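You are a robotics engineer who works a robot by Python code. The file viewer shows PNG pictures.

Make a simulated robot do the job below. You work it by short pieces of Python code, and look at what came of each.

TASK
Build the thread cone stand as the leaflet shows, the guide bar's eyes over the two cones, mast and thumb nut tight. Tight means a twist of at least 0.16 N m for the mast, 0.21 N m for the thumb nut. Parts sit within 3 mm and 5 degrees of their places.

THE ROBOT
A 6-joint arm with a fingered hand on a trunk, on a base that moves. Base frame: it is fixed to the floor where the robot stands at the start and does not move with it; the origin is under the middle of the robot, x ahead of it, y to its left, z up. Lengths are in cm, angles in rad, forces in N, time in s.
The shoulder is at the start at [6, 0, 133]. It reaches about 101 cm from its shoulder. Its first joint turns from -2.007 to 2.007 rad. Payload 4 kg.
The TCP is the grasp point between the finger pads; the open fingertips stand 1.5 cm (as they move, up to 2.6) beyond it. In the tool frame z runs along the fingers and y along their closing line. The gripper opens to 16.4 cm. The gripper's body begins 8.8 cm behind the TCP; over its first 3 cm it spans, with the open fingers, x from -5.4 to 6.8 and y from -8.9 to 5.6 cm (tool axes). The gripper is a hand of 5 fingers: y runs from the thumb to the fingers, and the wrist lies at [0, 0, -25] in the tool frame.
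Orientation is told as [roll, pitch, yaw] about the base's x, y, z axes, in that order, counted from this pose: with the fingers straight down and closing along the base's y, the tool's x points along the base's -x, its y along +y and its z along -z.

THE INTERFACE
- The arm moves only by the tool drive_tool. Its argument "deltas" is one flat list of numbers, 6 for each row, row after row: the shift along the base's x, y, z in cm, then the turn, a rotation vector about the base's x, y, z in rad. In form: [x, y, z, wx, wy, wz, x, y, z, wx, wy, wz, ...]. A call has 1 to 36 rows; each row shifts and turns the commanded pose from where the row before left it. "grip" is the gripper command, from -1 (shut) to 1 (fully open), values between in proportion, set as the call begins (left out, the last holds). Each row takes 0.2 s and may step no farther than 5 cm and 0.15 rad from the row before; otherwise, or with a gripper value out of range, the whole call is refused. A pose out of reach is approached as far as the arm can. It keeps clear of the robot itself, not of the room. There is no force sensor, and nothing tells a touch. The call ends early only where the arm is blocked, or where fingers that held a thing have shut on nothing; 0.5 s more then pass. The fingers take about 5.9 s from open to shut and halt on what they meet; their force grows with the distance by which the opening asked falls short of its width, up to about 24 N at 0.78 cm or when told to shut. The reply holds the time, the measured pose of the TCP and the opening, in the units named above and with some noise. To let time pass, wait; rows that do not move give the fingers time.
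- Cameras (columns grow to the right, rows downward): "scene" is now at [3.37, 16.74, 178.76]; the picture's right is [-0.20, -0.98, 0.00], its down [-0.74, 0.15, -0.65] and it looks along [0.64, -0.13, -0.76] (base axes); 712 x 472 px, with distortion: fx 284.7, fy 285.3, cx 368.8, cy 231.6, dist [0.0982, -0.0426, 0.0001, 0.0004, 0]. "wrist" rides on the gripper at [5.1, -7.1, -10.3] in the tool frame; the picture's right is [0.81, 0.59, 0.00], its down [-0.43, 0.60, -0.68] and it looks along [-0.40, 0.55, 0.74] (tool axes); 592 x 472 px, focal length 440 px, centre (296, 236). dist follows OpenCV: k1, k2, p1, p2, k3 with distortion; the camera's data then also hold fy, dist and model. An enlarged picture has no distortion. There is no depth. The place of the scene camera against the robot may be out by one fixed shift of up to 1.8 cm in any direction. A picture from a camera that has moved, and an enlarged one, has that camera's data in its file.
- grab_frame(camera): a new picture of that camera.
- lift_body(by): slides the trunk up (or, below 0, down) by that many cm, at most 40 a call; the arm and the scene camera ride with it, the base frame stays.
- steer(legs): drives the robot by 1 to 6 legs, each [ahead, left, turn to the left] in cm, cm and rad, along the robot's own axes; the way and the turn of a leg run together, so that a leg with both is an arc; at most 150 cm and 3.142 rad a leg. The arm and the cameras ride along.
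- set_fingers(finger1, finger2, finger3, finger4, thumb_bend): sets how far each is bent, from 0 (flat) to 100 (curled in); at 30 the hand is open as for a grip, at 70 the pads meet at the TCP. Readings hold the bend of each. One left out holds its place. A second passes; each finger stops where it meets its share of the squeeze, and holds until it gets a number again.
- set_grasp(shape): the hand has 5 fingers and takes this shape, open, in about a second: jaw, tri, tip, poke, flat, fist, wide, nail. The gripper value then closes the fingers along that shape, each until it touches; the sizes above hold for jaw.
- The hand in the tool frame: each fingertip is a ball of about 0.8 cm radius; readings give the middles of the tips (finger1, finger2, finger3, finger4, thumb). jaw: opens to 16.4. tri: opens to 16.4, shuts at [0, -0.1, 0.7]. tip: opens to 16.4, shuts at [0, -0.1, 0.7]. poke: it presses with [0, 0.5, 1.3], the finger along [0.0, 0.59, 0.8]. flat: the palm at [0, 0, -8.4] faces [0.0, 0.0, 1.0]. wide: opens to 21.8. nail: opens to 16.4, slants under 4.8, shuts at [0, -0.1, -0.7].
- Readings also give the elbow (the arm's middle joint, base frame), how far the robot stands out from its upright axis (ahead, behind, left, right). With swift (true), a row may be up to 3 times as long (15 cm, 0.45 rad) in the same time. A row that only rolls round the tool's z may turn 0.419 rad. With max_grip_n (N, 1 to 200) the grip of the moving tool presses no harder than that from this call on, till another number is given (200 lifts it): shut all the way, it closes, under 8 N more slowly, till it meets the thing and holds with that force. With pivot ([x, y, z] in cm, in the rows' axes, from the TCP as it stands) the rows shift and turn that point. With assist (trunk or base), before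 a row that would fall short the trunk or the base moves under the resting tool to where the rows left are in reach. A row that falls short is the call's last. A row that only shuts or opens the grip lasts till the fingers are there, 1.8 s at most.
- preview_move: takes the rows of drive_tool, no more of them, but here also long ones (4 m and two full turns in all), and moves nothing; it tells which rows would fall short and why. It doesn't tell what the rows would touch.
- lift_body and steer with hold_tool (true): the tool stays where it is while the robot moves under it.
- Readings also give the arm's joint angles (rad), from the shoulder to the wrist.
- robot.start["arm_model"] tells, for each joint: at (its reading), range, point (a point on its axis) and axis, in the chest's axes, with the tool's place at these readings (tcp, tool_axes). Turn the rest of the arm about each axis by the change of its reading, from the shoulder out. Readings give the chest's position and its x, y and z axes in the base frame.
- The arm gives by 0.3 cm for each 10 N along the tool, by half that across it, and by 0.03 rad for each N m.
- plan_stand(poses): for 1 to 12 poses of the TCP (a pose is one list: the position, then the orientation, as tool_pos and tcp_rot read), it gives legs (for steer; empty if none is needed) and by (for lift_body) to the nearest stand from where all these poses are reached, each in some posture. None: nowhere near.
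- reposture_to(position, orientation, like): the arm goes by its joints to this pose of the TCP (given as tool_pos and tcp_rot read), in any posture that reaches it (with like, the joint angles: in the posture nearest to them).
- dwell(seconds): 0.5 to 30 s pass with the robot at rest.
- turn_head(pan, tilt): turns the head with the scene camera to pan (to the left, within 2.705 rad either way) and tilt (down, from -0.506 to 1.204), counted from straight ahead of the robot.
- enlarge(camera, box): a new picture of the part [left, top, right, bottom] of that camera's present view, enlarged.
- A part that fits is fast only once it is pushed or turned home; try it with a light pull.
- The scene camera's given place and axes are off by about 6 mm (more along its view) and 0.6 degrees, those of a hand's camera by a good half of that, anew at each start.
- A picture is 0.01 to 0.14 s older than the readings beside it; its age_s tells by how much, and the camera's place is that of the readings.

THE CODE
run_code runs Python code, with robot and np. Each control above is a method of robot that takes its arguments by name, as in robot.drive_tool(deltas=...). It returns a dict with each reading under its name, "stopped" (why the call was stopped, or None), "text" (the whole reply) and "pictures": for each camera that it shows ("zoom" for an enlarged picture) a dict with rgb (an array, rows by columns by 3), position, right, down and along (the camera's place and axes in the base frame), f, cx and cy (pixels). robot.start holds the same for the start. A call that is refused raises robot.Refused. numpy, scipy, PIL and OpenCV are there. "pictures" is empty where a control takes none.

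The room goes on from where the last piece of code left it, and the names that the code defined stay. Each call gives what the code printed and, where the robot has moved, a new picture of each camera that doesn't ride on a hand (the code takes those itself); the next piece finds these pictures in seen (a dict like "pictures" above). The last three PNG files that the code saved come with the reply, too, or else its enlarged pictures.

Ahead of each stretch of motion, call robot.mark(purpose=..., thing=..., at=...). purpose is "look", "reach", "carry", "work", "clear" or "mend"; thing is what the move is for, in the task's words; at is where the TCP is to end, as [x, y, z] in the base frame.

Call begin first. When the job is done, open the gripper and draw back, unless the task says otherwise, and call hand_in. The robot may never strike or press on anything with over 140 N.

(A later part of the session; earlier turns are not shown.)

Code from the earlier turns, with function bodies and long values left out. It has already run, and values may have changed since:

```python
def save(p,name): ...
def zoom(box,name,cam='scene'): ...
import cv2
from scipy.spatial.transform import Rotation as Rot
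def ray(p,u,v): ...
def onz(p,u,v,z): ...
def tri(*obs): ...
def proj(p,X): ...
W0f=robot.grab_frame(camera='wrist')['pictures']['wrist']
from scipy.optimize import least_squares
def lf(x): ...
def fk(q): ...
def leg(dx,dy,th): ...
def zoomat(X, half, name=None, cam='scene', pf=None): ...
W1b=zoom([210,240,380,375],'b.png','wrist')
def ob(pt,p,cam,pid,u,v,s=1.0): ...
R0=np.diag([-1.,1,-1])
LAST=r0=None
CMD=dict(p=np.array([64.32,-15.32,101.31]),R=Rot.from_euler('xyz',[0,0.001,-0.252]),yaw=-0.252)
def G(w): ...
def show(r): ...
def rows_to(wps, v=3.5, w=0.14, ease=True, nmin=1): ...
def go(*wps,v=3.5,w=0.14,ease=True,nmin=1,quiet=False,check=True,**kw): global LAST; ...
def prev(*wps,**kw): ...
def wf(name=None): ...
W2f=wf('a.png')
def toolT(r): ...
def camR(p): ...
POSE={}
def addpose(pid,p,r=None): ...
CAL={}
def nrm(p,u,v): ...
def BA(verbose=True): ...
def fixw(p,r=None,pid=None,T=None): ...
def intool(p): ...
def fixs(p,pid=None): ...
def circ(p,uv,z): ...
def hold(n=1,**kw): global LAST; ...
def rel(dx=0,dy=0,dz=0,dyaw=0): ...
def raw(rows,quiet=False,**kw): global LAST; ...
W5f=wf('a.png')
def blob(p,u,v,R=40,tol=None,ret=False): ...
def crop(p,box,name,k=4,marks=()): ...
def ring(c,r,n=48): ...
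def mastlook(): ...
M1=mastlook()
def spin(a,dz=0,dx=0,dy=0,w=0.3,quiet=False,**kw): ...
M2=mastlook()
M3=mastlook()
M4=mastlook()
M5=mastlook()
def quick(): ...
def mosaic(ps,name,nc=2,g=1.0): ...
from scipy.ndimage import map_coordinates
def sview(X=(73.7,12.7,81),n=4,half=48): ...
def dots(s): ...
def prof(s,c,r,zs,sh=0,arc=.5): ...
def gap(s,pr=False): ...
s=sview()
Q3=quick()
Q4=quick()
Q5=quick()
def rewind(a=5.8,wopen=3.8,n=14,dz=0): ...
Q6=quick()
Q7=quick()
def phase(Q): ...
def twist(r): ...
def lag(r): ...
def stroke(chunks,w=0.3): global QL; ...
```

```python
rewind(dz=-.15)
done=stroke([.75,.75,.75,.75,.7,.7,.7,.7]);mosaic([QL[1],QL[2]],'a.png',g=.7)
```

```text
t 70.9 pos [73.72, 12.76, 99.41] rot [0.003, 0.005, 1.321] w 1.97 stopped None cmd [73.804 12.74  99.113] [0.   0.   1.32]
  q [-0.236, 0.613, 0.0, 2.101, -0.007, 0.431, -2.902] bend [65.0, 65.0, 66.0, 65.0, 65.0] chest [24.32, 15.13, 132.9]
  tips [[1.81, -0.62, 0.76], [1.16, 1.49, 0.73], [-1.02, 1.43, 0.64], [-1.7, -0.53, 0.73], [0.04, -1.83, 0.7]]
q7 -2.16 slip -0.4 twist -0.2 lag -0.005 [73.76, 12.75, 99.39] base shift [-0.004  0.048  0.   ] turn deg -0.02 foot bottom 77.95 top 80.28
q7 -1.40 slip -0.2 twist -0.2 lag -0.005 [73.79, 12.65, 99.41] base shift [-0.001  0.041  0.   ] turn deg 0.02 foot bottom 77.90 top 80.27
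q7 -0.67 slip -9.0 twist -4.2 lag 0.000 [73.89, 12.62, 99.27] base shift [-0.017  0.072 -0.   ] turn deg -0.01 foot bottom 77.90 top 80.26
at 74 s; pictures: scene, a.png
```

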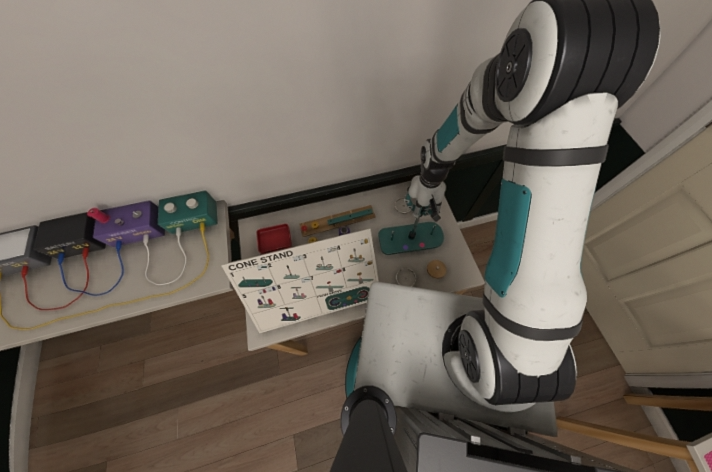

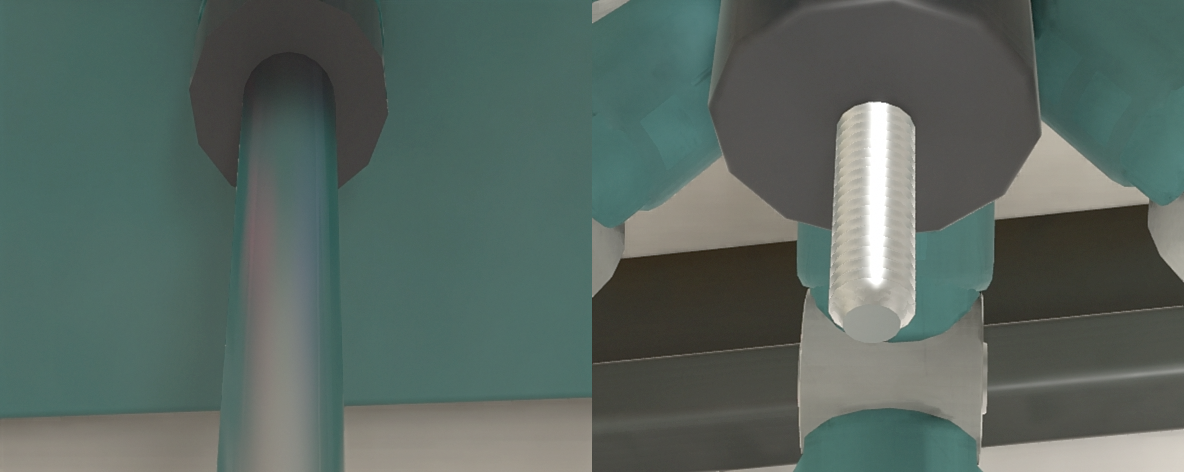

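```python
def tight_step(a=.15,**kw):
    global QL
    p0=phase(QL);r=raw([[0,0,0,0,0,-a/2]]*2,quiet=True,**kw);QL=quick();s=sview();dp=(phase(QL)-p0+15)%30-15;addpose('_',QL[0]);yc=Rot.from_matrix(POSE['_'][1]@R0).as_euler('xyz')[2]
    print('step %.1f deg slip %.1f twist %.1f lag %.4f camlag %.4f'%(np.degrees(a),dp,twist(r),lag(r),(yc-CMD['yaw']+np.pi)%(2*np.pi)-np.pi),r['tool_pos'],r['grip_width'],end=' ');gap(s)
TS=[QL]
tight_step(.15,grip=-1,max_grip_n=200);TS.append(QL)
tight_step(.15);TS.append(QL)
mosaic([TS[1][2],TS[2][2],TS[1][0],TS[2][0]],'a.png',g=.7)
```

```text
step 8.6 deg slip 1.0 twist -5.0 lag 0.0110 camlag 0.0107 [73.86, 12.61, 99.24] 2.04 base shift [0.01  0.036 0.   ] turn deg -0.04 foot bottom 77.90 top 80.23
step 8.6 deg slip -6.1 twist -6.4 lag 0.0090 camlag 0.0116 [73.73, 12.63, 99.35] 2.04 base shift [-0.083  0.065  0.   ] turn deg -0.40 foot bottom 77.95 top 80.27
at 76 s; pictures: scene, a.png
```

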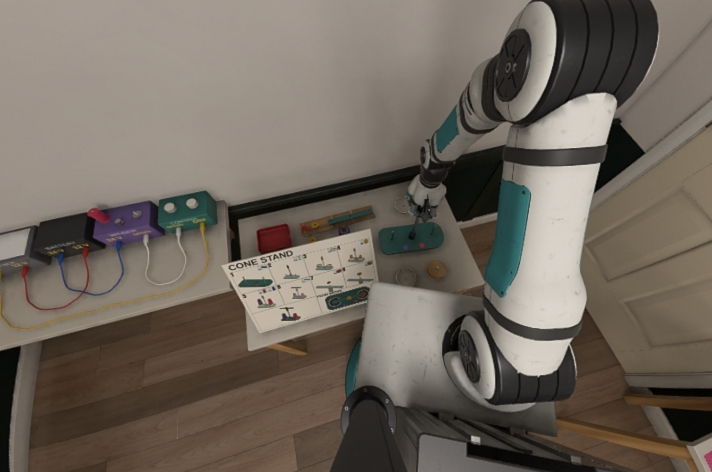

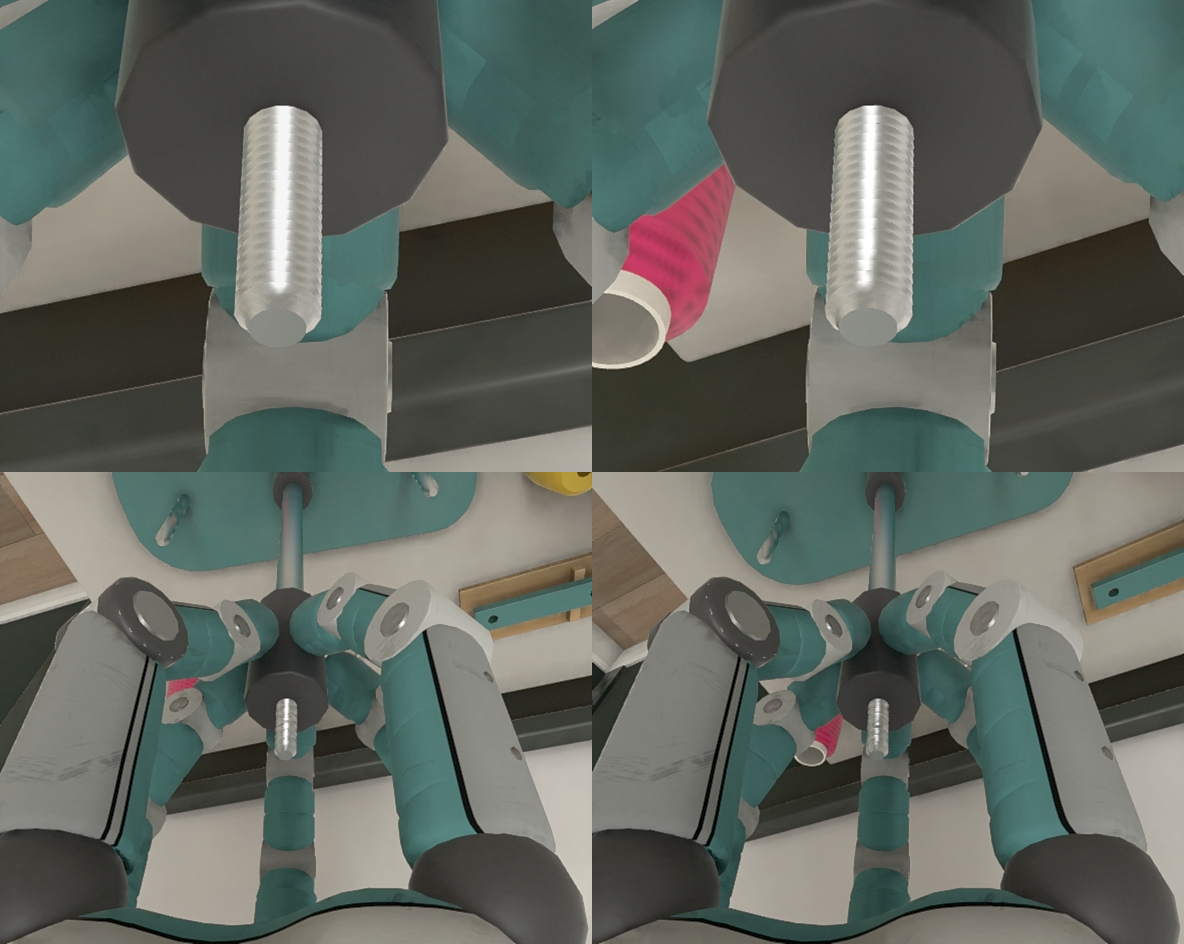

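```python
robot.mark(purpose='clear',thing='mast',at=[73.7,12.7,105.5])
A=wf();r=raw([[0]*6]*3,grip=G(5.0));B=wf();QB=quick()
def yawdiff(A,B,mask):
    a=cv2.cvtColor(np.array(A['rgb']),cv2.COLOR_RGB2GRAY).astype(np.float32);b=cv2.cvtColor(np.array(B['rgb']),cv2.COLOR_RGB2GRAY).astype(np.float32)
    a=cv2.GaussianBlur(a,(0,0),1.2);b=cv2.GaussianBlur(b,(0,0),1.2);vv,uu=np.nonzero(mask);p=intool(A)
    D=np.c_[(uu-p['cx'])/p['f'],(vv-p['cy'])/p['f'],np.ones(len(uu))]@CAL['Rc'].T;D/=np.linalg.norm(D,axis=1)[:,None];X=p['position']+D*42
    def f(x):
        uv=proj(p,X@Rot.from_euler('z',x[0]/100).as_matrix().T);return map_coordinates(b,[uv[:,1],uv[:,0]],order=1,mode='nearest',output=float)*x[1]-a[vv,uu]
    return least_squares(f,[0.1,1],loss='soft_l1',f_scale=3,diff_step=1e-3).x[0]/100
m=np.zeros((472,592),bool);m[60:150,505:585]=1;print('spring back',yawdiff(A,B,m),lag(r))
s=sview();gap(s);SB=s
H2=zoomat([73.7,12.7,112],60,'a.png');save(B,'b.png');RH2=r
q=fixw(W1b,pid='w1')
for z in (76.8,77,77.2): print(z,circ(q,[(374,250),(385,222),(420,200),(470,192),(520,200),(555,222),(569,255),(555,287),(515,307),(470,311),(420,301),(387,279)],z))
print(CAL['X']['dF'])
for z in (75.5,75.8): print(z,circ(q,[(400,192),(430,176),(470,170),(510,175),(545,194)],z))
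```

```text
t 77.5 pos [73.7, 12.74, 99.37] rot [-0.003, -0.002, -1.232] w 5.08 stopped None cmd [73.804 12.74  99.079] [ 0.    0.   -1.23]
  q [-0.236, 0.611, 0.0, 2.103, -0.007, 0.429, -0.351] bend [58.0, 58.0, 58.0, 58.0, 58.0] chest [24.21, 15.12, 132.93]
  tips [[3.07, -0.98, 0.6], [2.02, 2.7, 0.51], [-1.86, 2.69, 0.71], [-3.09, -0.98, 0.61], [-0.01, -3.31, 0.6]]
spring back -0.016070140333793326 -0.001999999999995339
base shift [-0.074  0.05   0.   ] turn deg -0.40 foot bottom 77.90 top 80.27
76.8 (array([88.423, 13.585,  3.615]), 0.251)
77 (array([88.248, 13.392,  3.595]), 0.249)
77.2 (array([88.073, 13.199,  3.575]), 0.248)
[88.408 13.467 75.981]
75.5 (array([88.607, 13.619,  3.429]), 0.03)
75.8 (array([88.352, 13.339,  3.401]), 0.03)
at 78 s; pictures: scene, a.png, b.png
```

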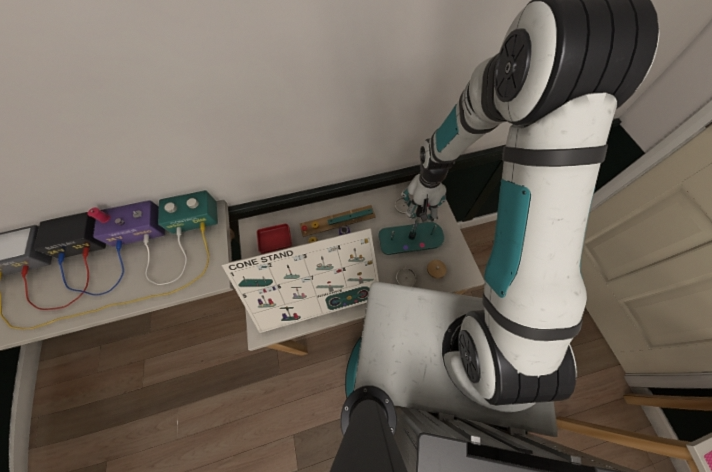

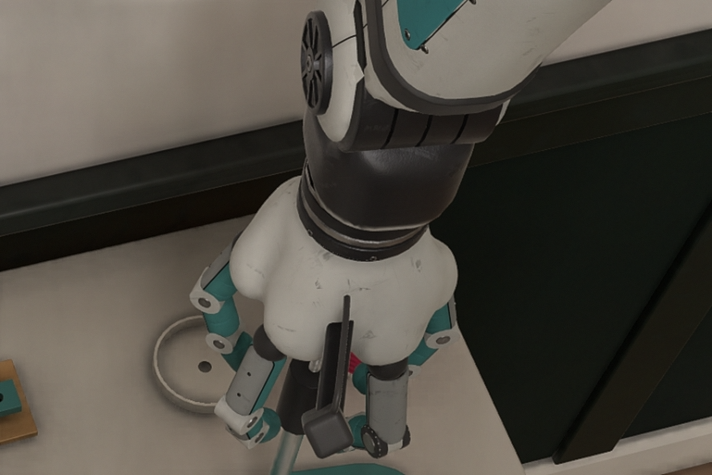

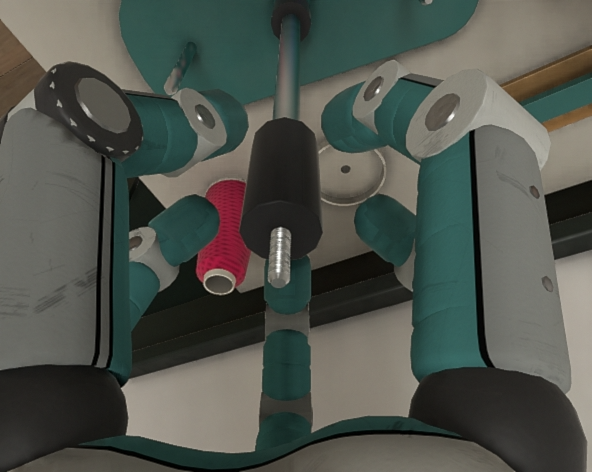

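```python
def onplane(p,u,v,n,d):
    o,dd=ray(p,u,v);return o+dd*(d-o@n)/(dd@n)
e=np.array([np.cos(np.radians(-18)),np.sin(np.radians(-18)),0]);n=np.array([e[1],-e[0],0])
for nm,pic,pts in(('w5.08',B,[(443,112),(375,88)]),('w2.1',W5f,[(391,152),(336,132)]),('w16.4',W0f,[(525,65)]),('w5.56',W2f,[(449,107),(380,82)])):
    for u,v in pts:
        X=onplane(intool(pic),u,v,n,.9);print(nm,'r %.2f z %.2f'%(X@e,X[2]))
X=onplane(intool(B),490,420,n,0);print('base',X@e,X[2])
q=fixs(H2);t,Rt=toolT(RH2)
for z,pts in((0,[]),(25,[(302,62),(520,95)]),(19,[(303,150),(466,175)]),(14,[(297,200),(428,235)])):
    for u,v in pts:
        o,d=ray(q,u,v);nn=np.cross(d,[0,0,1]);nn/=np.linalg.norm(nn);print(z,(t-o)@nn,proj(q,t+[0,0,z]))
Bz=zoom([300,130,400,210],'a.png','wrist');Bc=zoom([160,170,320,298],'b.png','wrist')
```

```text
w5.08 r 5.93 z -4.09
w5.08 r 4.85 z -1.15
w2.1 r 4.77 z -3.82
w2.1 r 3.45 z -1.15
w16.4 r 7.21 z -4.74
w5.56 r 6.05 z -4.11
w5.56 r 5.02 z -1.14
base 4.4616674892758645 -8.51249666531421
25 4.228841577934252 [415.96   50.817]
25 -4.3688823723656585 [415.96   50.817]
19 3.3044005083884356 [384.689 147.073]
19 -3.5885528833481937 [384.689 147.073]
14 3.0053010050440596 [361.964 217.021]
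14 -3.022737958483824 [361.964 217.021]
at 78 s; pictures: a.png, b.png
```

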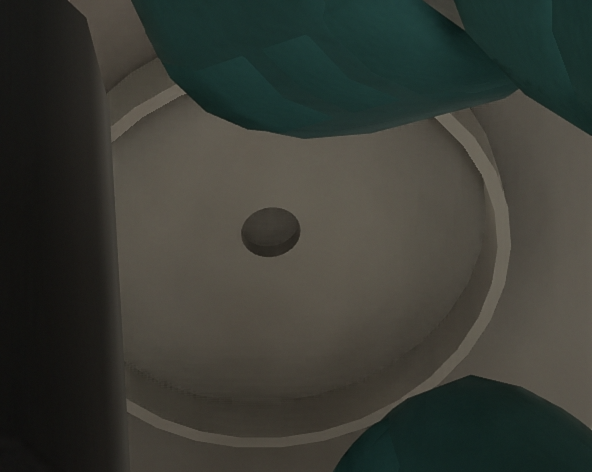

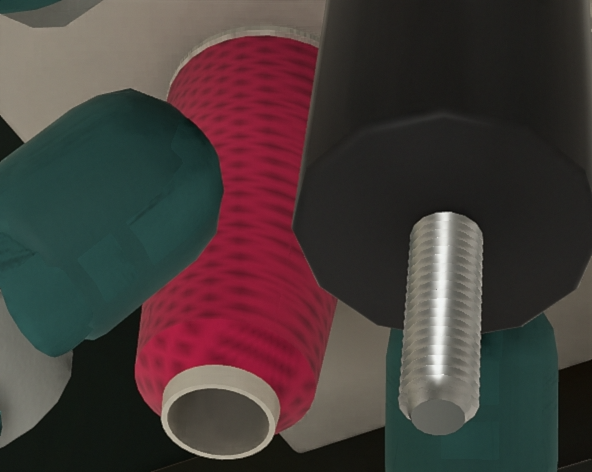

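```python
addpose('w13',B,RH2);ob('dF',Bz,'w','w13',271,232,2);ob('coneR',Bc,'w','w13',218.5,422,2);BA(False)
q=fixw(Bz,pid='w13');print(CAL['X']['dF'],CAL['X']['coneR'],'hole',circ(q,[(241,234),(272,207),(300,230),(270,257)],76),[circ(q,[(510,245),(490,330),(430,398),(350,436),(260,447),(180,436),(130,413),(478,145)],z) for z in(76.8,77)])
def handpts(w,which=range(5)):
    P=[]
    kr=np.interp(w,[0,2.1,5,9,16.4],[4.2,4.9,6.05,6.9,7.4]);jr=np.interp(w,[0,2.1,5,9,16.4],[2.5,3.5,4.9,6.5,8.7])
    for k in which:
        a=np.radians([-18,54,126,198,270][k]);J=np.array([[4.45,-8.5],[kr,-4.2],[jr,-1.2],[w/2+.8,.7]])
        for i in range(3):
            for s in np.linspace(0,1,5): 
                r,z=J[i]*(1-s)+J[i+1]*s;P.append([r*np.cos(a),r*np.sin(a),z,[1.2,1.2-.15*s,1.05-.25*s][i]])
        for z in(-10,-11.5,-12.5): P.append([4.1*np.cos(a),4.1*np.sin(a),z,1.6])
    for z,r in((-11.5,3.3),(-14,3.3),(-16.5,3.5),(-19,3.8),(-22,4.2),(-25,4.7)): P.append([0,0,z,r])
    for r,z,rr in((9.5,-11.1,1.7),(8,-12.2,1.3),(6.3,-12.8,1.3)): P.append([.588*r,-.809*r,z,rr])
    return np.array(P)
TZ=75.7
OBST=dict(mast=((73.67,12.7),TZ,95,.65),knob=((73.67,12.7),95.4,100.4,1.3),mstud=((73.67,12.7),100,102.4,.3),foot=((73.67,12.7),TZ,80.3,1.3),spL=((73.28,20.44),TZ,84.7,.4),spR=((74.07,4.93),TZ,84.7,.4),
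 coneR=((89.1,2.1),TZ,86.8,2.8),coneP=((75.8,37.3),TZ,86.8,2.8),y1=((74.5,30.5),TZ,80.5,2.2),y2=((75,49.5),TZ,80.5,2.2),holder=((60.45,5.45),TZ,78,.6))
LEAF=np.array([[51.6,26.9,76.3],[66.5,29.3,102.3],[45,68.2,76.3]])
def clearance(pose,w,skip=(),extra=None,which=range(5)):
    pose=list(pose)+[0]*(6-len(pose));Rt=(Rot.from_rotvec([pose[4],pose[5],0])*Rot.from_euler('z',pose[3])).as_matrix()@R0
    H=handpts(w,which)
    if extra is not None: H=np.vstack([H,extra])
    P=H[:,:3]@Rt.T+np.array(pose[:3]);out={}
    for k,(c,z0,z1,r) in OBST.items():
        if k in skip: continue
        dr=(np.linalg.norm(P[:,:2]-c,axis=1)-r).clip(0);dz=np.maximum(z0-P[:,2],P[:,2]-z1).clip(0);out[k]=(np.hypot(dr,dz)-H[:,3]).min()
    a=LEAF[1]-LEAF[0];b=LEAF[2]-LEAF[0];D=P-LEAF[0];C=LEAF[0]+np.outer((D@a/(a@a)).clip(0,1),a)+np.outer((D@b/(b@b)).clip(0,1),b)
    out['leaf']=(np.linalg.norm(P-C,axis=1)-H[:,3]).min()-.4
    return out
def chk(wps,w,skip=(),extra=None,lim=3):
    rows,e,_=rows_to(wps,v=.7,w=.04,ease=False);R=CMD['R'];p=CMD['p'].copy();m={};ws=np.linspace(*(w if isinstance(w,tuple) else (w,w)),len(rows))
    for x,ww in zip(rows,ws):
        p=p+x[:3];R=Rot.from_rotvec(x[3:])*R;z=R.apply([0,0,1]);ax=np.cross([0,0,1],z);tl=ax*(np.arcsin(min(1,np.linalg.norm(ax)))/(np.linalg.norm(ax)+1e-12));yaw=(Rot.from_rotvec(-tl)*R).as_rotvec()[2]
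        for k,v in clearance([*p,yaw,tl[0],tl[1]],ww,skip,extra).items():
            if v<m.get(k,(99,))[0]: m[k]=(round(float(v),2),p.round(1).tolist())
    print({k:v for k,v in m.items() if v[0]<lim});return min(v[0] for v in m.values())
def sync():
    addpose('_',wf(),LAST);CMD['p']=POSE['_'][0].copy()
sync()
wp=[[73.7,12.72,103.5,-1.2],[71,13.5,106,-1.0],[62,15.5,102,-.4],[58.1,17.2,90,.1],[58.1,17.2,82,.257]]
c=chk(wp,(6,9));prev(*wp)
if c>.8:
    robot.mark(purpose='reach',thing='first dish',at=[58.1,17.2,77.3])
    r=go(*wp,grip=G(9.0),v=3);D1=wf('a.png');RD1=r
```

```text
[88.415 13.427 76.029] [89.135  2.079 86.783] hole (array([88.452, 13.41 ,  0.462]), 0.002) [(array([88.625, 13.47 ,  3.544]), 0.056), (array([88.487, 13.482,  3.523]), 0.055)]
{'knob': (1.63, [73.7, 12.7, 100.1]), 'mstud': (2.13, [69.7, 13.8, 105.9])}
15 rows every row is in reach
fingertips at the last pose, as now bent (base frame): [[55.3, 15.4, 81.4], [55.5, 19.3, 81.4], [59.2, 20.3, 81.3], [61.3, 17.0, 81.4], [58.9, 14.0, 81.4]]
t 81.2 pos [57.95, 17.29, 81.84] rot [-0.001, 0.003, 0.255] w 8.95 stopped None cmd [58.1 17.2 82. ] [0.    0.    0.257]
  q [-0.38, 1.04, 0.0, 2.299, -0.003, -0.195, -1.698] bend [48.0, 48.0, 48.0, 48.0, 48.0] chest [24.2, 15.16, 132.93]
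  tips [[4.97, -1.62, 0.59], [3.04, 4.33, 0.57], [-3.22, 4.21, 0.68], [-4.98, -1.57, 0.71], [0.02, -5.22, 0.55]]
at 81 s; pictures: scene, a.png
```

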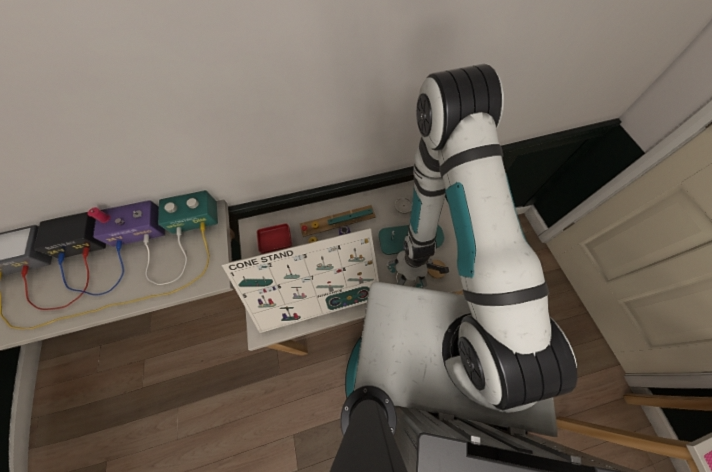

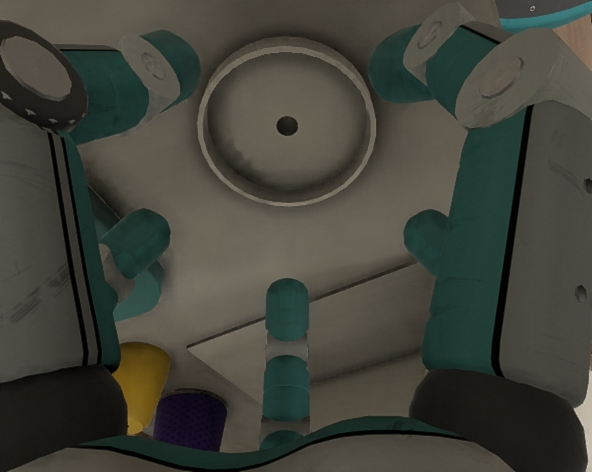

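```python
D1z=zoom([170,25,400,215],'a.png','wrist');addpose('w14',D1,RD1)
h=blob(D1,287,125,18);print(h);ob('dN',D1,'w','w14',*h,.5);BA(False)
q=fixw(D1,pid='w14');print(CAL['X']['dN'],q['T'][0])
RIM=[(197,128),(376,128),(286,207),(286,46),(222,182),(351,183)]
for z in(76.8,77,77.2): print(z,circ(q,RIM,z))
c=CAL['X']['dN'];qz=fixw(D1z,pid='w14')
crop(D1z,(0,0,592,472),'a.png',2,[(proj(qz,ring([c[0],c[1],77.0],3.5)),(255,255,0)),(proj(qz,ring([c[0],c[1],75.75],3.3)),(255,0,0)),(proj(qz,ring(c,.46)),(0,255,255))])
```

```text
(286.7078313253012, 125.55421686746988)
[58.101 17.261 76.217] [57.988 17.151 81.889]
76.8 (array([58.182, 17.477,  3.63 ]), 0.01)
77 (array([58.137, 17.372,  3.584]), 0.01)
77.2 (array([58.092, 17.268,  3.539]), 0.01)
at 81 s; pictures: a.png
```

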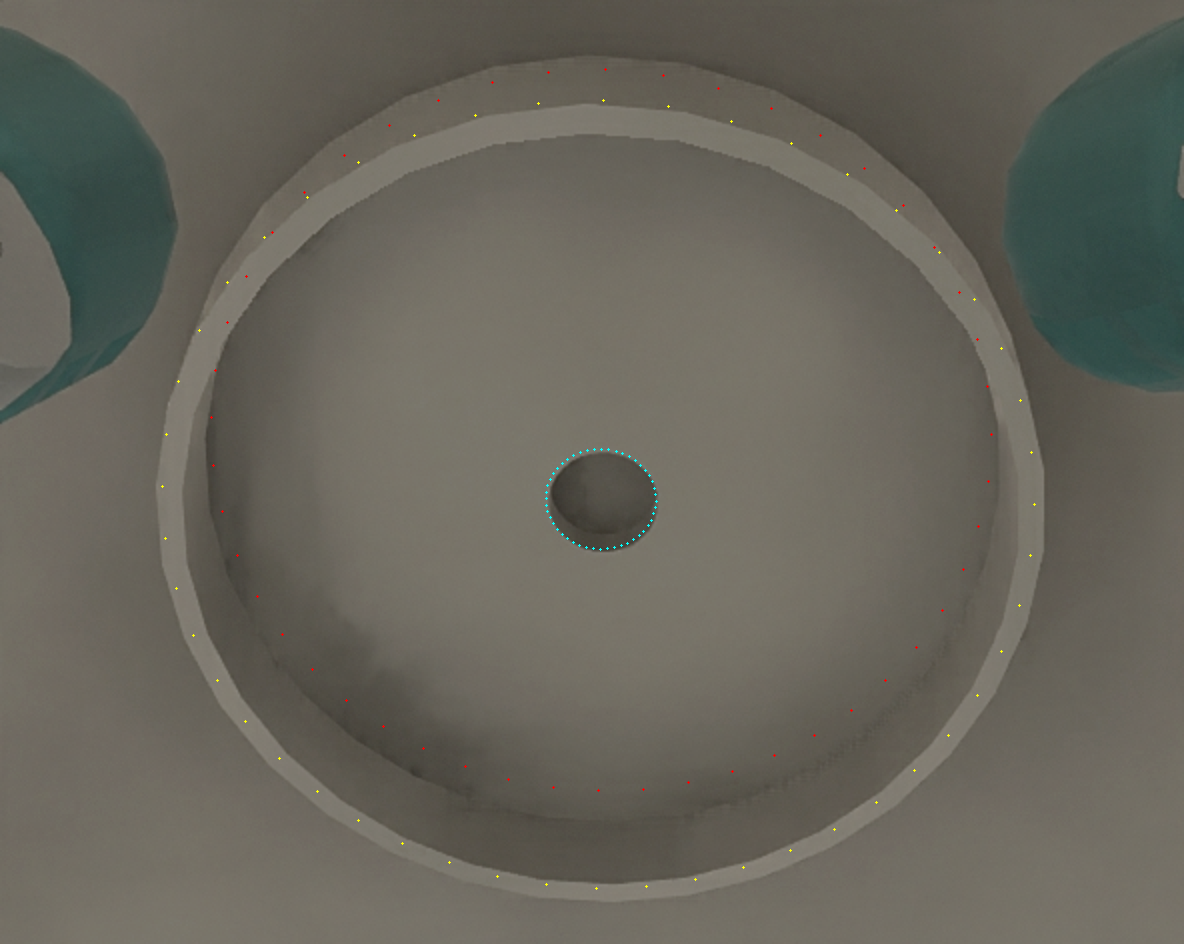

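```python
r=go(rel(.11,.11,-3),rel(.11,.11,-4.45),v=1.3)
D2=wf();RD2=r
r=raw([[0]*6]*3,grip=-1,max_grip_n=8);D3=wf();RD3=r
mosaic([D2,D3],'a.png')
for D in(D2,D3):
    u,v=proj(intool(D),[0,0,1.25]);h=blob(D,u,v,24);print(h,onz(intool(D),*h,1.25))
```

```text
t 83.1 pos [58.31, 17.31, 77.51] rot [-0.001, 0.003, 0.253] w 8.95 stopped None cmd [58.21 17.31 77.55] [0.    0.    0.257]
  q [-0.387, 1.176, 0.0, 2.197, -0.002, -0.23, -1.691] bend [48.0, 48.0, 48.0, 48.0, 48.0] chest [24.2, 15.16, 132.93]
  tips [[4.97, -1.62, 0.59], [3.04, 4.33, 0.57], [-3.22, 4.21, 0.68], [-4.98, -1.57, 0.71], [0.02, -5.22, 0.55]]
t 85.1 pos [58.31, 17.31, 77.49] rot [-0.001, 0.003, 0.253] w 6.65 stopped None cmd [58.21 17.31 77.55] [0.    0.    0.257]
  q [-0.387, 1.176, 0.0, 2.197, -0.002, -0.23, -1.691] bend [54.0, 54.0, 54.0, 54.0, 54.0] chest [24.21, 15.16, 132.92]
  tips [[3.98, -1.26, 0.57], [2.42, 3.41, 0.56], [-2.4, 3.17, 0.66], [-3.9, -1.16, 0.6], [0.06, -3.98, 0.64]]
(288.77927927927925, 181.04504504504504) [ 0.155 -0.086  1.25 ]
(288.2466367713005, 184.72645739910314) [0.051 0.026 1.25 ]
at 85 s; pictures: scene, a.png
```

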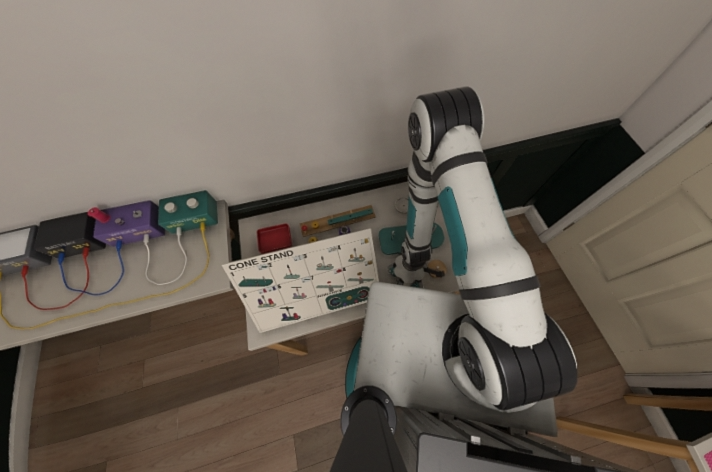

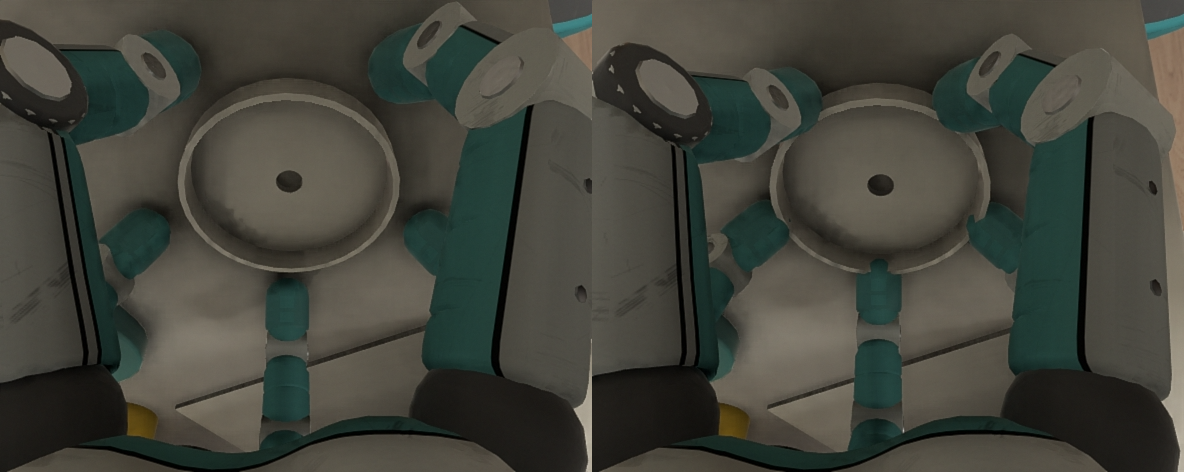

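```python
DISH=np.array([[3.1*np.cos(a),3.1*np.sin(a),1.0,.5] for a in np.linspace(0,6.28,16)]+[[0,0,1,.5]])
wp=[[58.3,17.3,80.5,.25],[61.5,18.2,87,0],[67,20.2,88.3,-.4],[73.35,20.46,87.3,-.58]]
c=chk(wp,6.7,extra=DISH)
if c>.6:
    robot.mark(purpose='carry',thing='first dish',at=[73.3,20.4,78.8])
    r=go(*wp,v=2.5,w=.11);D4=wf('a.png');RD4=r;D4z=zoom([200,0,400,160],'b.png','wrist');S10=sview((73.3,17,85));save(S10,'c.png')
```

```text
{'mast': (1.2, [69.3, 20.4, 88.2]), 'knob': (1.4, [70.0, 20.4, 88.1]), 'mstud': (2.75, [71.4, 20.4, 87.8]), 'spL': (1.1, [73.4, 20.5, 87.3]), 'leaf': (1.59, [64.8, 19.6, 88.1])}
t 88.0 pos [73.27, 20.43, 87.27] rot [-0.003, -0.002, -0.578] w 6.65 stopped None cmd [73.35 20.46 87.3 ] [ 0.    0.   -0.58]
  q [-0.414, 0.935, 0.0, 1.972, -0.016, 0.234, -0.819] bend [54.0, 54.0, 54.0, 54.0, 54.0] chest [24.24, 15.17, 132.93]
  tips [[3.98, -1.26, 0.57], [2.49, 3.39, 0.7], [-2.28, 3.24, 0.57], [-3.9, -1.16, 0.6], [0.06, -3.98, 0.64]]
at 88 s; pictures: scene, a.png, b.png, c.png
```

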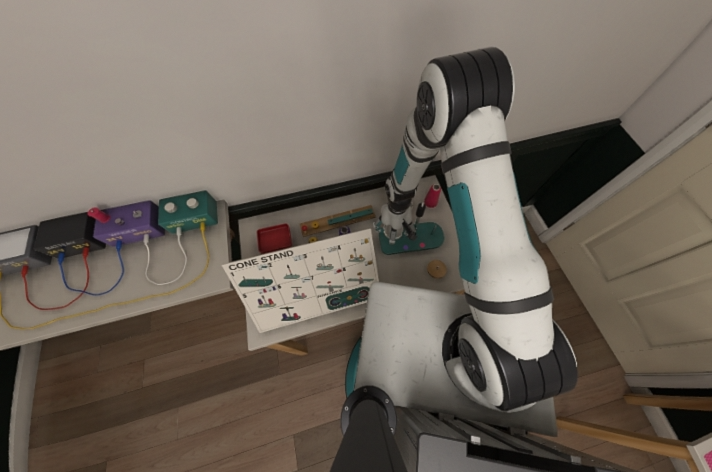

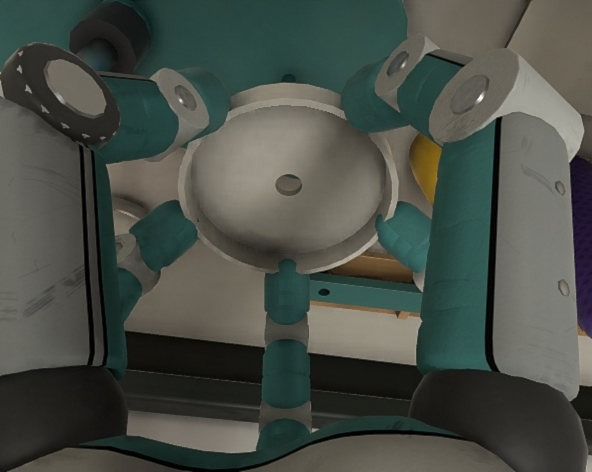

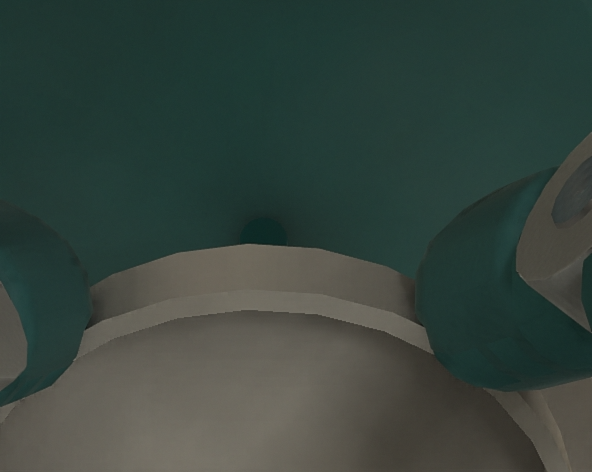

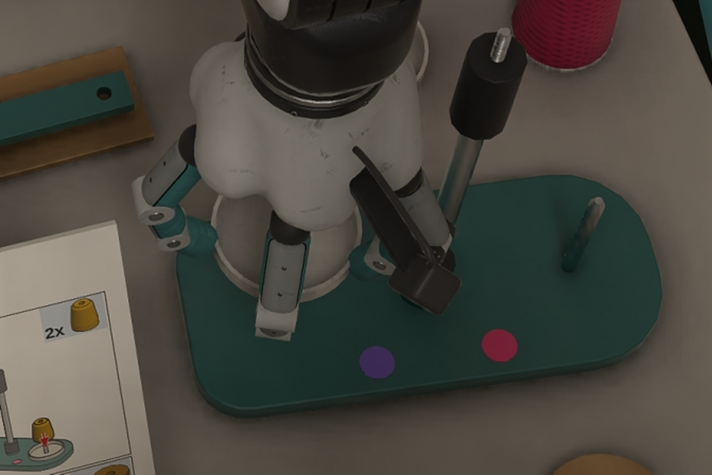

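```python
q=fixw(D4z,RD4);t,Rt=q['T'];print('tool',t)
print('spindle root',circ(q,[(242,238),(248,224),(264,217),(281,224),(287,238)],77.27))
hl=onz(intool(D4),288.7,184.3,1.25);print(hl,'hole world',t+Rt@hl)
print(dots(S10));print({k:CAL['X'][k] for k in('spL','spR','stud','pur','red')})
crop(D4z,(214,190,314,270),'a.png',8,[(proj(q,ring([*(t+Rt@hl)[:2],77.27],.38)),(255,255,0))])
```

```text
tool [73.272 20.459 87.21 ]
spindle root (array([73.35 , 20.437,  0.371]), 0.001)
[0.074 0.02  1.25 ] hole world [73.221 20.512 85.96 ]
(array([-0.069,  0.044,  0.   ]), np.float64(-0.45550512008935734))
{'spL': array([73.32 , 20.411, 84.742]), 'spR': array([74.193,  4.912, 84.739]), 'stud': array([73.754, 12.685, 79.238]), 'pur': array([69.699, 15.625, 77.344]), 'red': array([70.063,  9.276, 77.314])}
at 88 s; pictures: a.png
```

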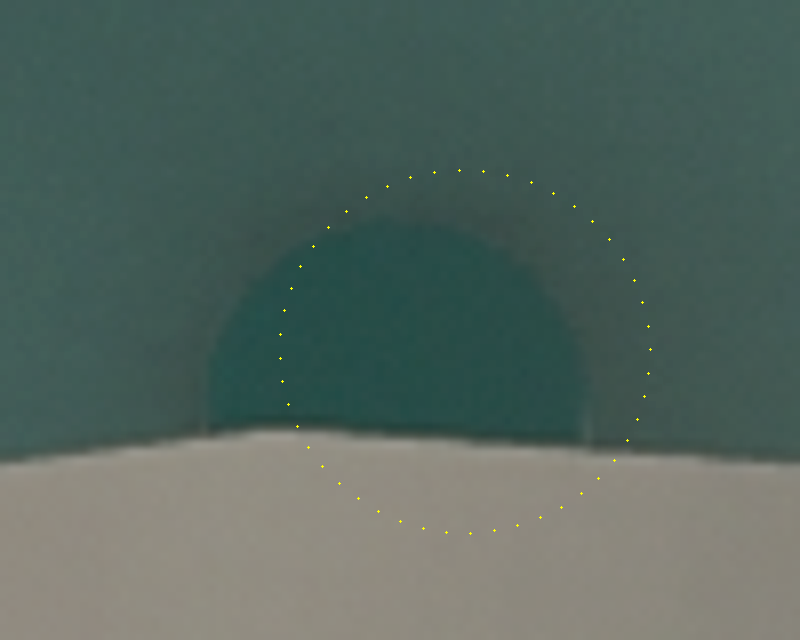

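```python
r=go(rel(.11,-.08,-.7),rel(.11,-.08,-1.7),v=.5)
D5=wf();RD5=r;D5z=zoom([238,140,338,220],'a.png','wrist')
```

```text
t 89.4 pos [73.5, 20.42, 85.49] rot [-0.003, -0.004, -0.576] w 6.66 stopped None cmd [73.46 20.38 85.6 ] [ 0.    0.   -0.58]
  q [-0.41, 0.981, 0.0, 1.944, -0.017, 0.213, -0.822] bend [54.0, 54.0, 55.0, 54.0, 54.0] chest [24.25, 15.17, 132.93]
  tips [[3.98, -1.26, 0.57], [2.44, 3.24, 0.55], [-2.28, 3.24, 0.57], [-3.76, -1.27, 0.67], [0.06, -3.98, 0.64]]
at 89 s; pictures: scene, a.png
```

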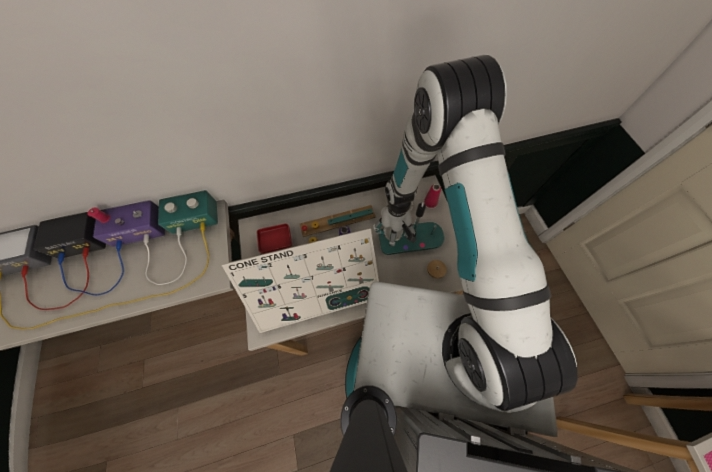

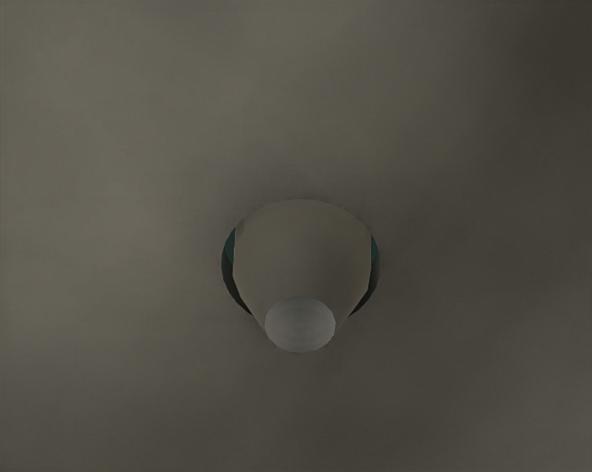

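```python
print(onz(fixw(D5z,RD5),300,324,84.74))
wp=[rel(-.1,-.02,-1.5),rel(-.1,-.02,-6.68)];chk(wp,7,skip=['spL'])
r=go(*wp,v=1.0);D6=wf('a.png');RD6=r
```

```text
[73.5   20.474 84.74 ]
{'mast': (2.58, [73.4, 20.4, 84.9]), 'knob': (2.03, [73.4, 20.4, 84.9]), 'mstud': (2.82, [73.4, 20.4, 78.9]), 'foot': (2.13, [73.4, 20.4, 78.9]), 'y1': (1.23, [73.4, 20.4, 78.9])}
t 91.5 pos [73.3, 20.36, 78.86] rot [-0.003, -0.003, -0.576] w 6.71 stopped None cmd [73.36 20.36 78.92] [ 0.    0.   -0.58]
  q [-0.41, 1.161, 0.0, 1.829, -0.019, 0.15, -0.82] bend [54.0, 54.0, 55.0, 54.0, 54.0] chest [24.24, 15.17, 132.93]
  tips [[3.98, -1.26, 0.57], [2.44, 3.24, 0.55], [-2.28, 3.24, 0.57], [-3.76, -1.27, 0.67], [0.0, -4.14, 0.56]]
at 91 s; pictures: scene, a.png
```

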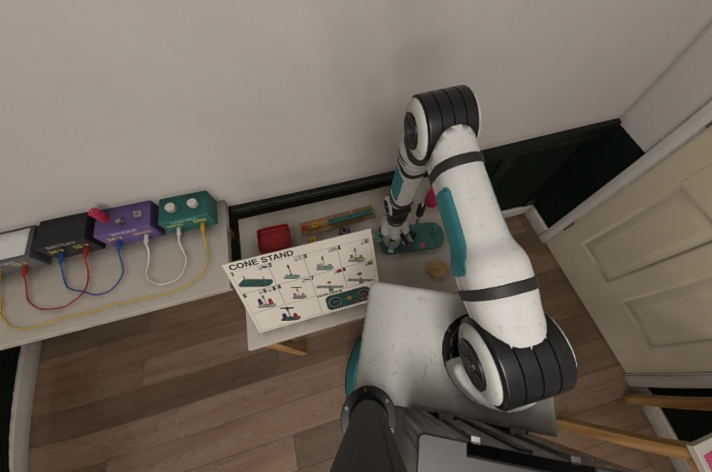

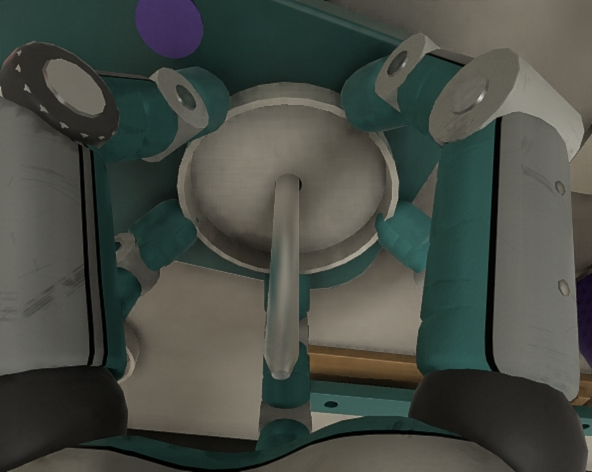

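```python
def shoulder(): return np.array(LAST['chest position'])+5.83*np.array(LAST['chest axes'][0])*[1,1,0]
_clear0=clearance
def armpts(pose):
    pose=list(pose)+[0]*(6-len(pose));Rt=(Rot.from_rotvec([pose[4],pose[5],0])*Rot.from_euler('z',pose[3])).as_matrix()@R0
    W=np.array(pose[:3])+Rt@[0,0,-25];S=shoulder();d=W-S;h=np.hypot(*d[:2]);e=np.r_[d[:2]/h,0];L=np.linalg.norm(d)
    a=np.arctan2(d[2],h)-np.arccos(np.clip((40.6**2+L*L-35.5**2)/(2*40.6*L),-1,1))-0.095
    u=-(e*np.cos(a)+np.array([0,0,np.sin(a)]))
    P=np.array([W+u*s for s in np.arange(3,34,3)]);return np.c_[(P-np.array(pose[:3]))@Rt,np.linspace(5,6.5,len(P))]
def clearance(pose,w,skip=(),extra=None,which=range(5)):
    A=armpts(pose);return _clear0(pose,w,skip,A if extra is None else np.vstack([A,extra]),which)
robot.mark(purpose='clear',thing='first dish',at=[73.3,20.4,87])
raw([[0,0,-.05,0,0,0],[0]*6],grip=G(8.6),quiet=True)
wp=[[73.36,20.4,84,-.58],[74.5,20.7,87.5,-.58],[82,20.8,88,-.5],[87.5,16,86,-.55],[88.42,13.43,82,-.58]]
c=chk(wp,8.6);prev(*wp)
if c>.5:
    robot.mark(purpose='reach',thing='second dish',at=[88.4,13.4,77.4])
    r=go(*wp,v=2.5);E1=wf('a.png');RE1=r;S11=sview((75,17,80));save(S11,'b.png');print(dots(S11))
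```

```text
{'mast': (0.4, [77.4, 20.8, 87.9]), 'knob': (0.7, [84.7, 19.5, 87.6]), 'mstud': (1.92, [84.1, 19.9, 87.7]), 'foot': (2.14, [73.4, 20.4, 79.6]), 'spL': (1.91, [78.1, 20.8, 87.9]), 'y1': (0.84, [73.4, 20.4, 79.6])}
10 rows every row is in reach
fingertips at the last pose, as now bent (base frame): [[83.1, 14.9, 81.3], [88.2, 18.5, 81.3], [93.5, 15.4, 81.3], [91.6, 9.4, 81.4], [85.6, 9.2, 81.4]]
at 93 s; pictures: scene
```

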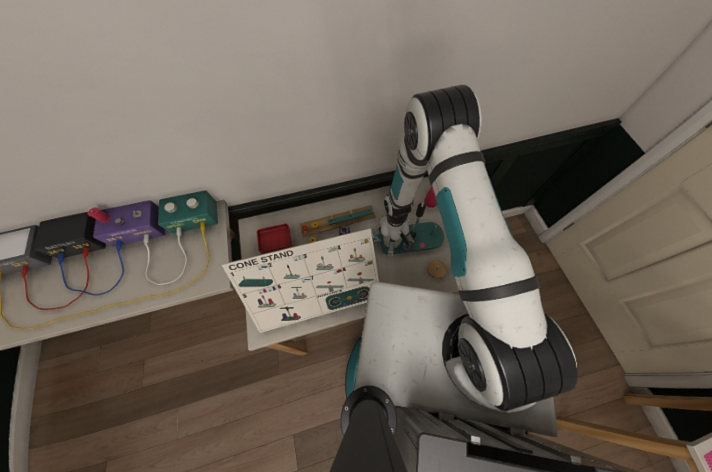

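```python
wp=[[73.36,20.4,84,-.58],[75,21.5,88,-.7],[82,22.8,88.3,-1.15],[88,18,86,-1.65],[88.42,13.43,82,-1.84]]
c=chk(wp,8.6);prev(*wp)
if c>.7:
    robot.mark(purpose='reach',thing='second dish',at=[88.4,13.4,77.4])
    r=go(*wp,v=2.5);E1=wf('a.png');RE1=r;S11=sview((75,17,80));save(S11,'b.png')
```

```text
{'mast': (2.61, [73.4, 20.4, 80.3]), 'knob': (2.07, [73.4, 20.4, 83.0]), 'mstud': (2.98, [73.4, 20.4, 79.6]), 'foot': (2.14, [73.4, 20.4, 79.6]), 'spL': (2.25, [77.5, 22.2, 88.2]), 'coneR': (2.98, [88.4, 13.4, 82.0]), 'y1': (0.84, [73.4, 20.4, 79.6])}
13 rows every row is in reach
fingertips at the last pose, as now bent (base frame): [[88.2, 18.9, 81.3], [93.2, 15.2, 81.3], [91.8, 9.2, 81.3], [85.6, 9.1, 81.4], [83.5, 14.8, 81.4]]
t 96.9 pos [88.53, 13.43, 82.11] rot [-0.005, 0.003, -1.836] w 8.62 stopped None cmd [88.42 13.43 82.  ] [ 0.    0.   -1.84]
  q [-0.25, 1.257, 0.0, 1.356, 0.01, 0.531, 0.255] bend [49.0, 49.0, 49.0, 49.0, 49.0] chest [24.28, 15.04, 132.85]
  tips [[4.92, -1.47, 0.74], [2.99, 4.16, 0.69], [-3.0, 4.21, 0.74], [-4.94, -1.55, 0.57], [0.04, -5.02, 0.59]]
at 97 s; pictures: scene, a.png, b.png
```

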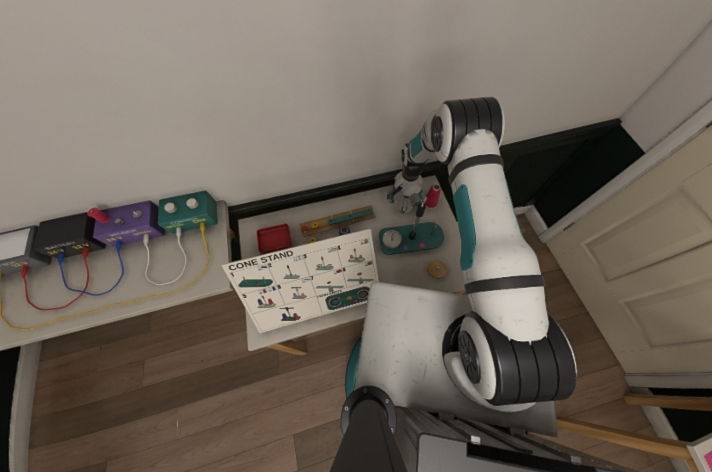

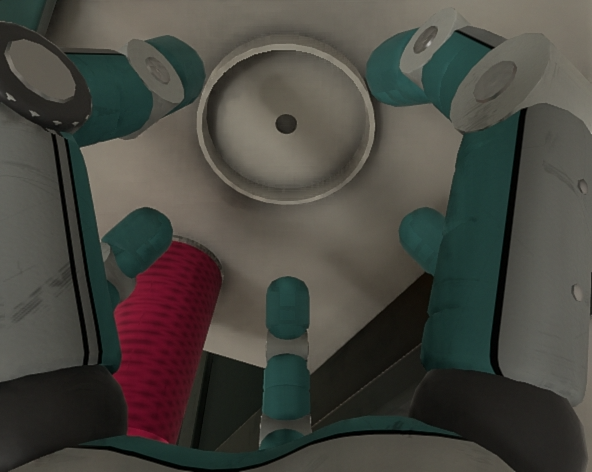

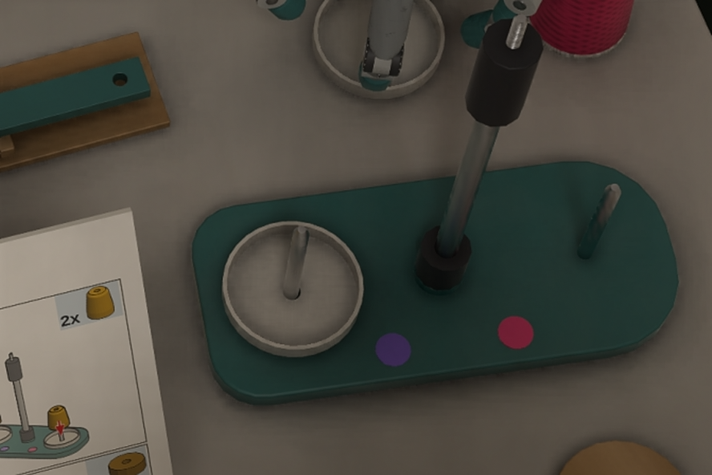

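```python
def circ3(p,uv,r,z0):
    s=least_squares(lambda x:np.array([np.linalg.norm(onz(p,u,v,x[2])[:2]-x[:2])-r for u,v in uv]),[*np.mean([onz(p,u,v,z0)[:2] for u,v in uv],0),z0]);return s.x
addpose('w15',E1,RE1);h=blob(E1,286,123,18);ob('dF',E1,'w','w15',*h,.5);BA(False);q=fixw(E1,pid='w15');t=q['T'][0]
c=circ3(q,[(197,126),(375,126),(286,204.5),(286,43.5)],3.54,77.2);print(CAL['X']['dF'],c,t,dots(S11))
d=CAL['X']['dF']+[0,0,1.25]-t;print(d)
wp=[rel(d[0],d[1],-3),rel(*d)];chk(wp,8.6)
r=go(*wp,v=1.3)
r=raw([[0]*6]*3,grip=-1,max_grip_n=8);E3=wf('a.png');RE3=r
u,v=proj(intool(E3),[0,0,1.25]);h=blob(E3,u,v,24);print(h,onz(intool(E3),*h,1.25))
OBST['coneR']=((89.1,2.1),TZ,86.8,2.4)
for wp in ([[88.3,13.4,84,-1.84],[86.5,11.5,89.5,-1.95],[81,4.5,89.5,-2.0],[74.1,4.9,87.3,-2.47]],[[88.3,13.4,84,-1.84],[86.5,11.5,89.5,-2.3],[81,4,89.5,-3.0],[74.1,4.9,87.3,-3.72]],[[88.3,13.4,84,-1.84],[87,10,90,-1.6],[81,1.5,90,-1.2],[75.5,2.5,88.5,-1.2],[74.1,4.9,87.3,-1.21]]): chk(wp,6.7,extra=DISH)
```

```text
[88.388 13.372 76.255] [88.402 13.396 77.247] [88.422 13.511 82.062] (array([-0.089,  0.081, -0.   ]), np.float64(-0.31621166684831076))
[-0.034 -0.139 -4.557]
{'coneR': (2.85, [88.4, 13.3, 77.4])}
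t 98.4 pos [88.51, 13.35, 77.58] rot [0.0, 0.002, -1.838] w 8.63 stopped None cmd [88.386 13.291 77.443] [ 0.    0.   -1.84]
  q [-0.248, 1.372, 0.0, 1.26, 0.007, 0.508, 0.253] bend [49.0, 49.0, 49.0, 49.0, 49.0] chest [24.32, 15.15, 132.98]
  tips [[4.92, -1.47, 0.74], [2.99, 4.16, 0.69], [-3.0, 4.21, 0.74], [-4.94, -1.55, 0.57], [0.04, -5.02, 0.59]]
t 100.3 pos [88.54, 13.31, 77.53] rot [0.003, 0.001, -1.837] w 6.65 stopped None cmd [88.386 13.291 77.443] [ 0.    0.   -1.84]
  q [-0.248, 1.372, 0.0, 1.262, 0.002, 0.503, 0.257] bend [55.0, 53.0, 54.0, 54.0, 54.0] chest [24.35, 15.15, 132.97]
  tips [[3.82, -1.34, 0.56], [2.48, 3.48, 0.6], [-2.37, 3.39, 0.62], [-3.88, -1.23, 0.66], [0.0, -3.86, 0.65]]
(288.46118721461187, 189.08675799086757) [-0.053  0.173  1.25 ]
{'mast': (1.86, [74.1, 4.9, 87.3]), 'knob': (-1.7, [78.4, 4.5, 89.0]), 'mstud': (-1.17, [75.0, 4.8, 87.7]), 'spR': (1.1, [74.1, 4.9, 87.3]), 'coneR': (1.44, [84.0, 7.3, 89.5])}
{'mast': (2.71, [74.1, 4.9, 87.3]), 'knob': (2.18, [74.1, 4.9, 87.3]), 'spR': (1.1, [74.1, 4.9, 87.3]), 'coneR': (1.25, [83.1, 5.7, 89.5])}
{'mast': (2.69, [74.1, 4.9, 87.3]), 'knob': (0.88, [85.4, 6.5, 90.0]), 'mstud': (1.78, [85.4, 6.5, 90.0]), 'spR': (1.1, [74.1, 4.9, 87.3]), 'coneR': (1.7, [85.4, 6.5, 90.0])}
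at 100 s; pictures: scene, a.png
```

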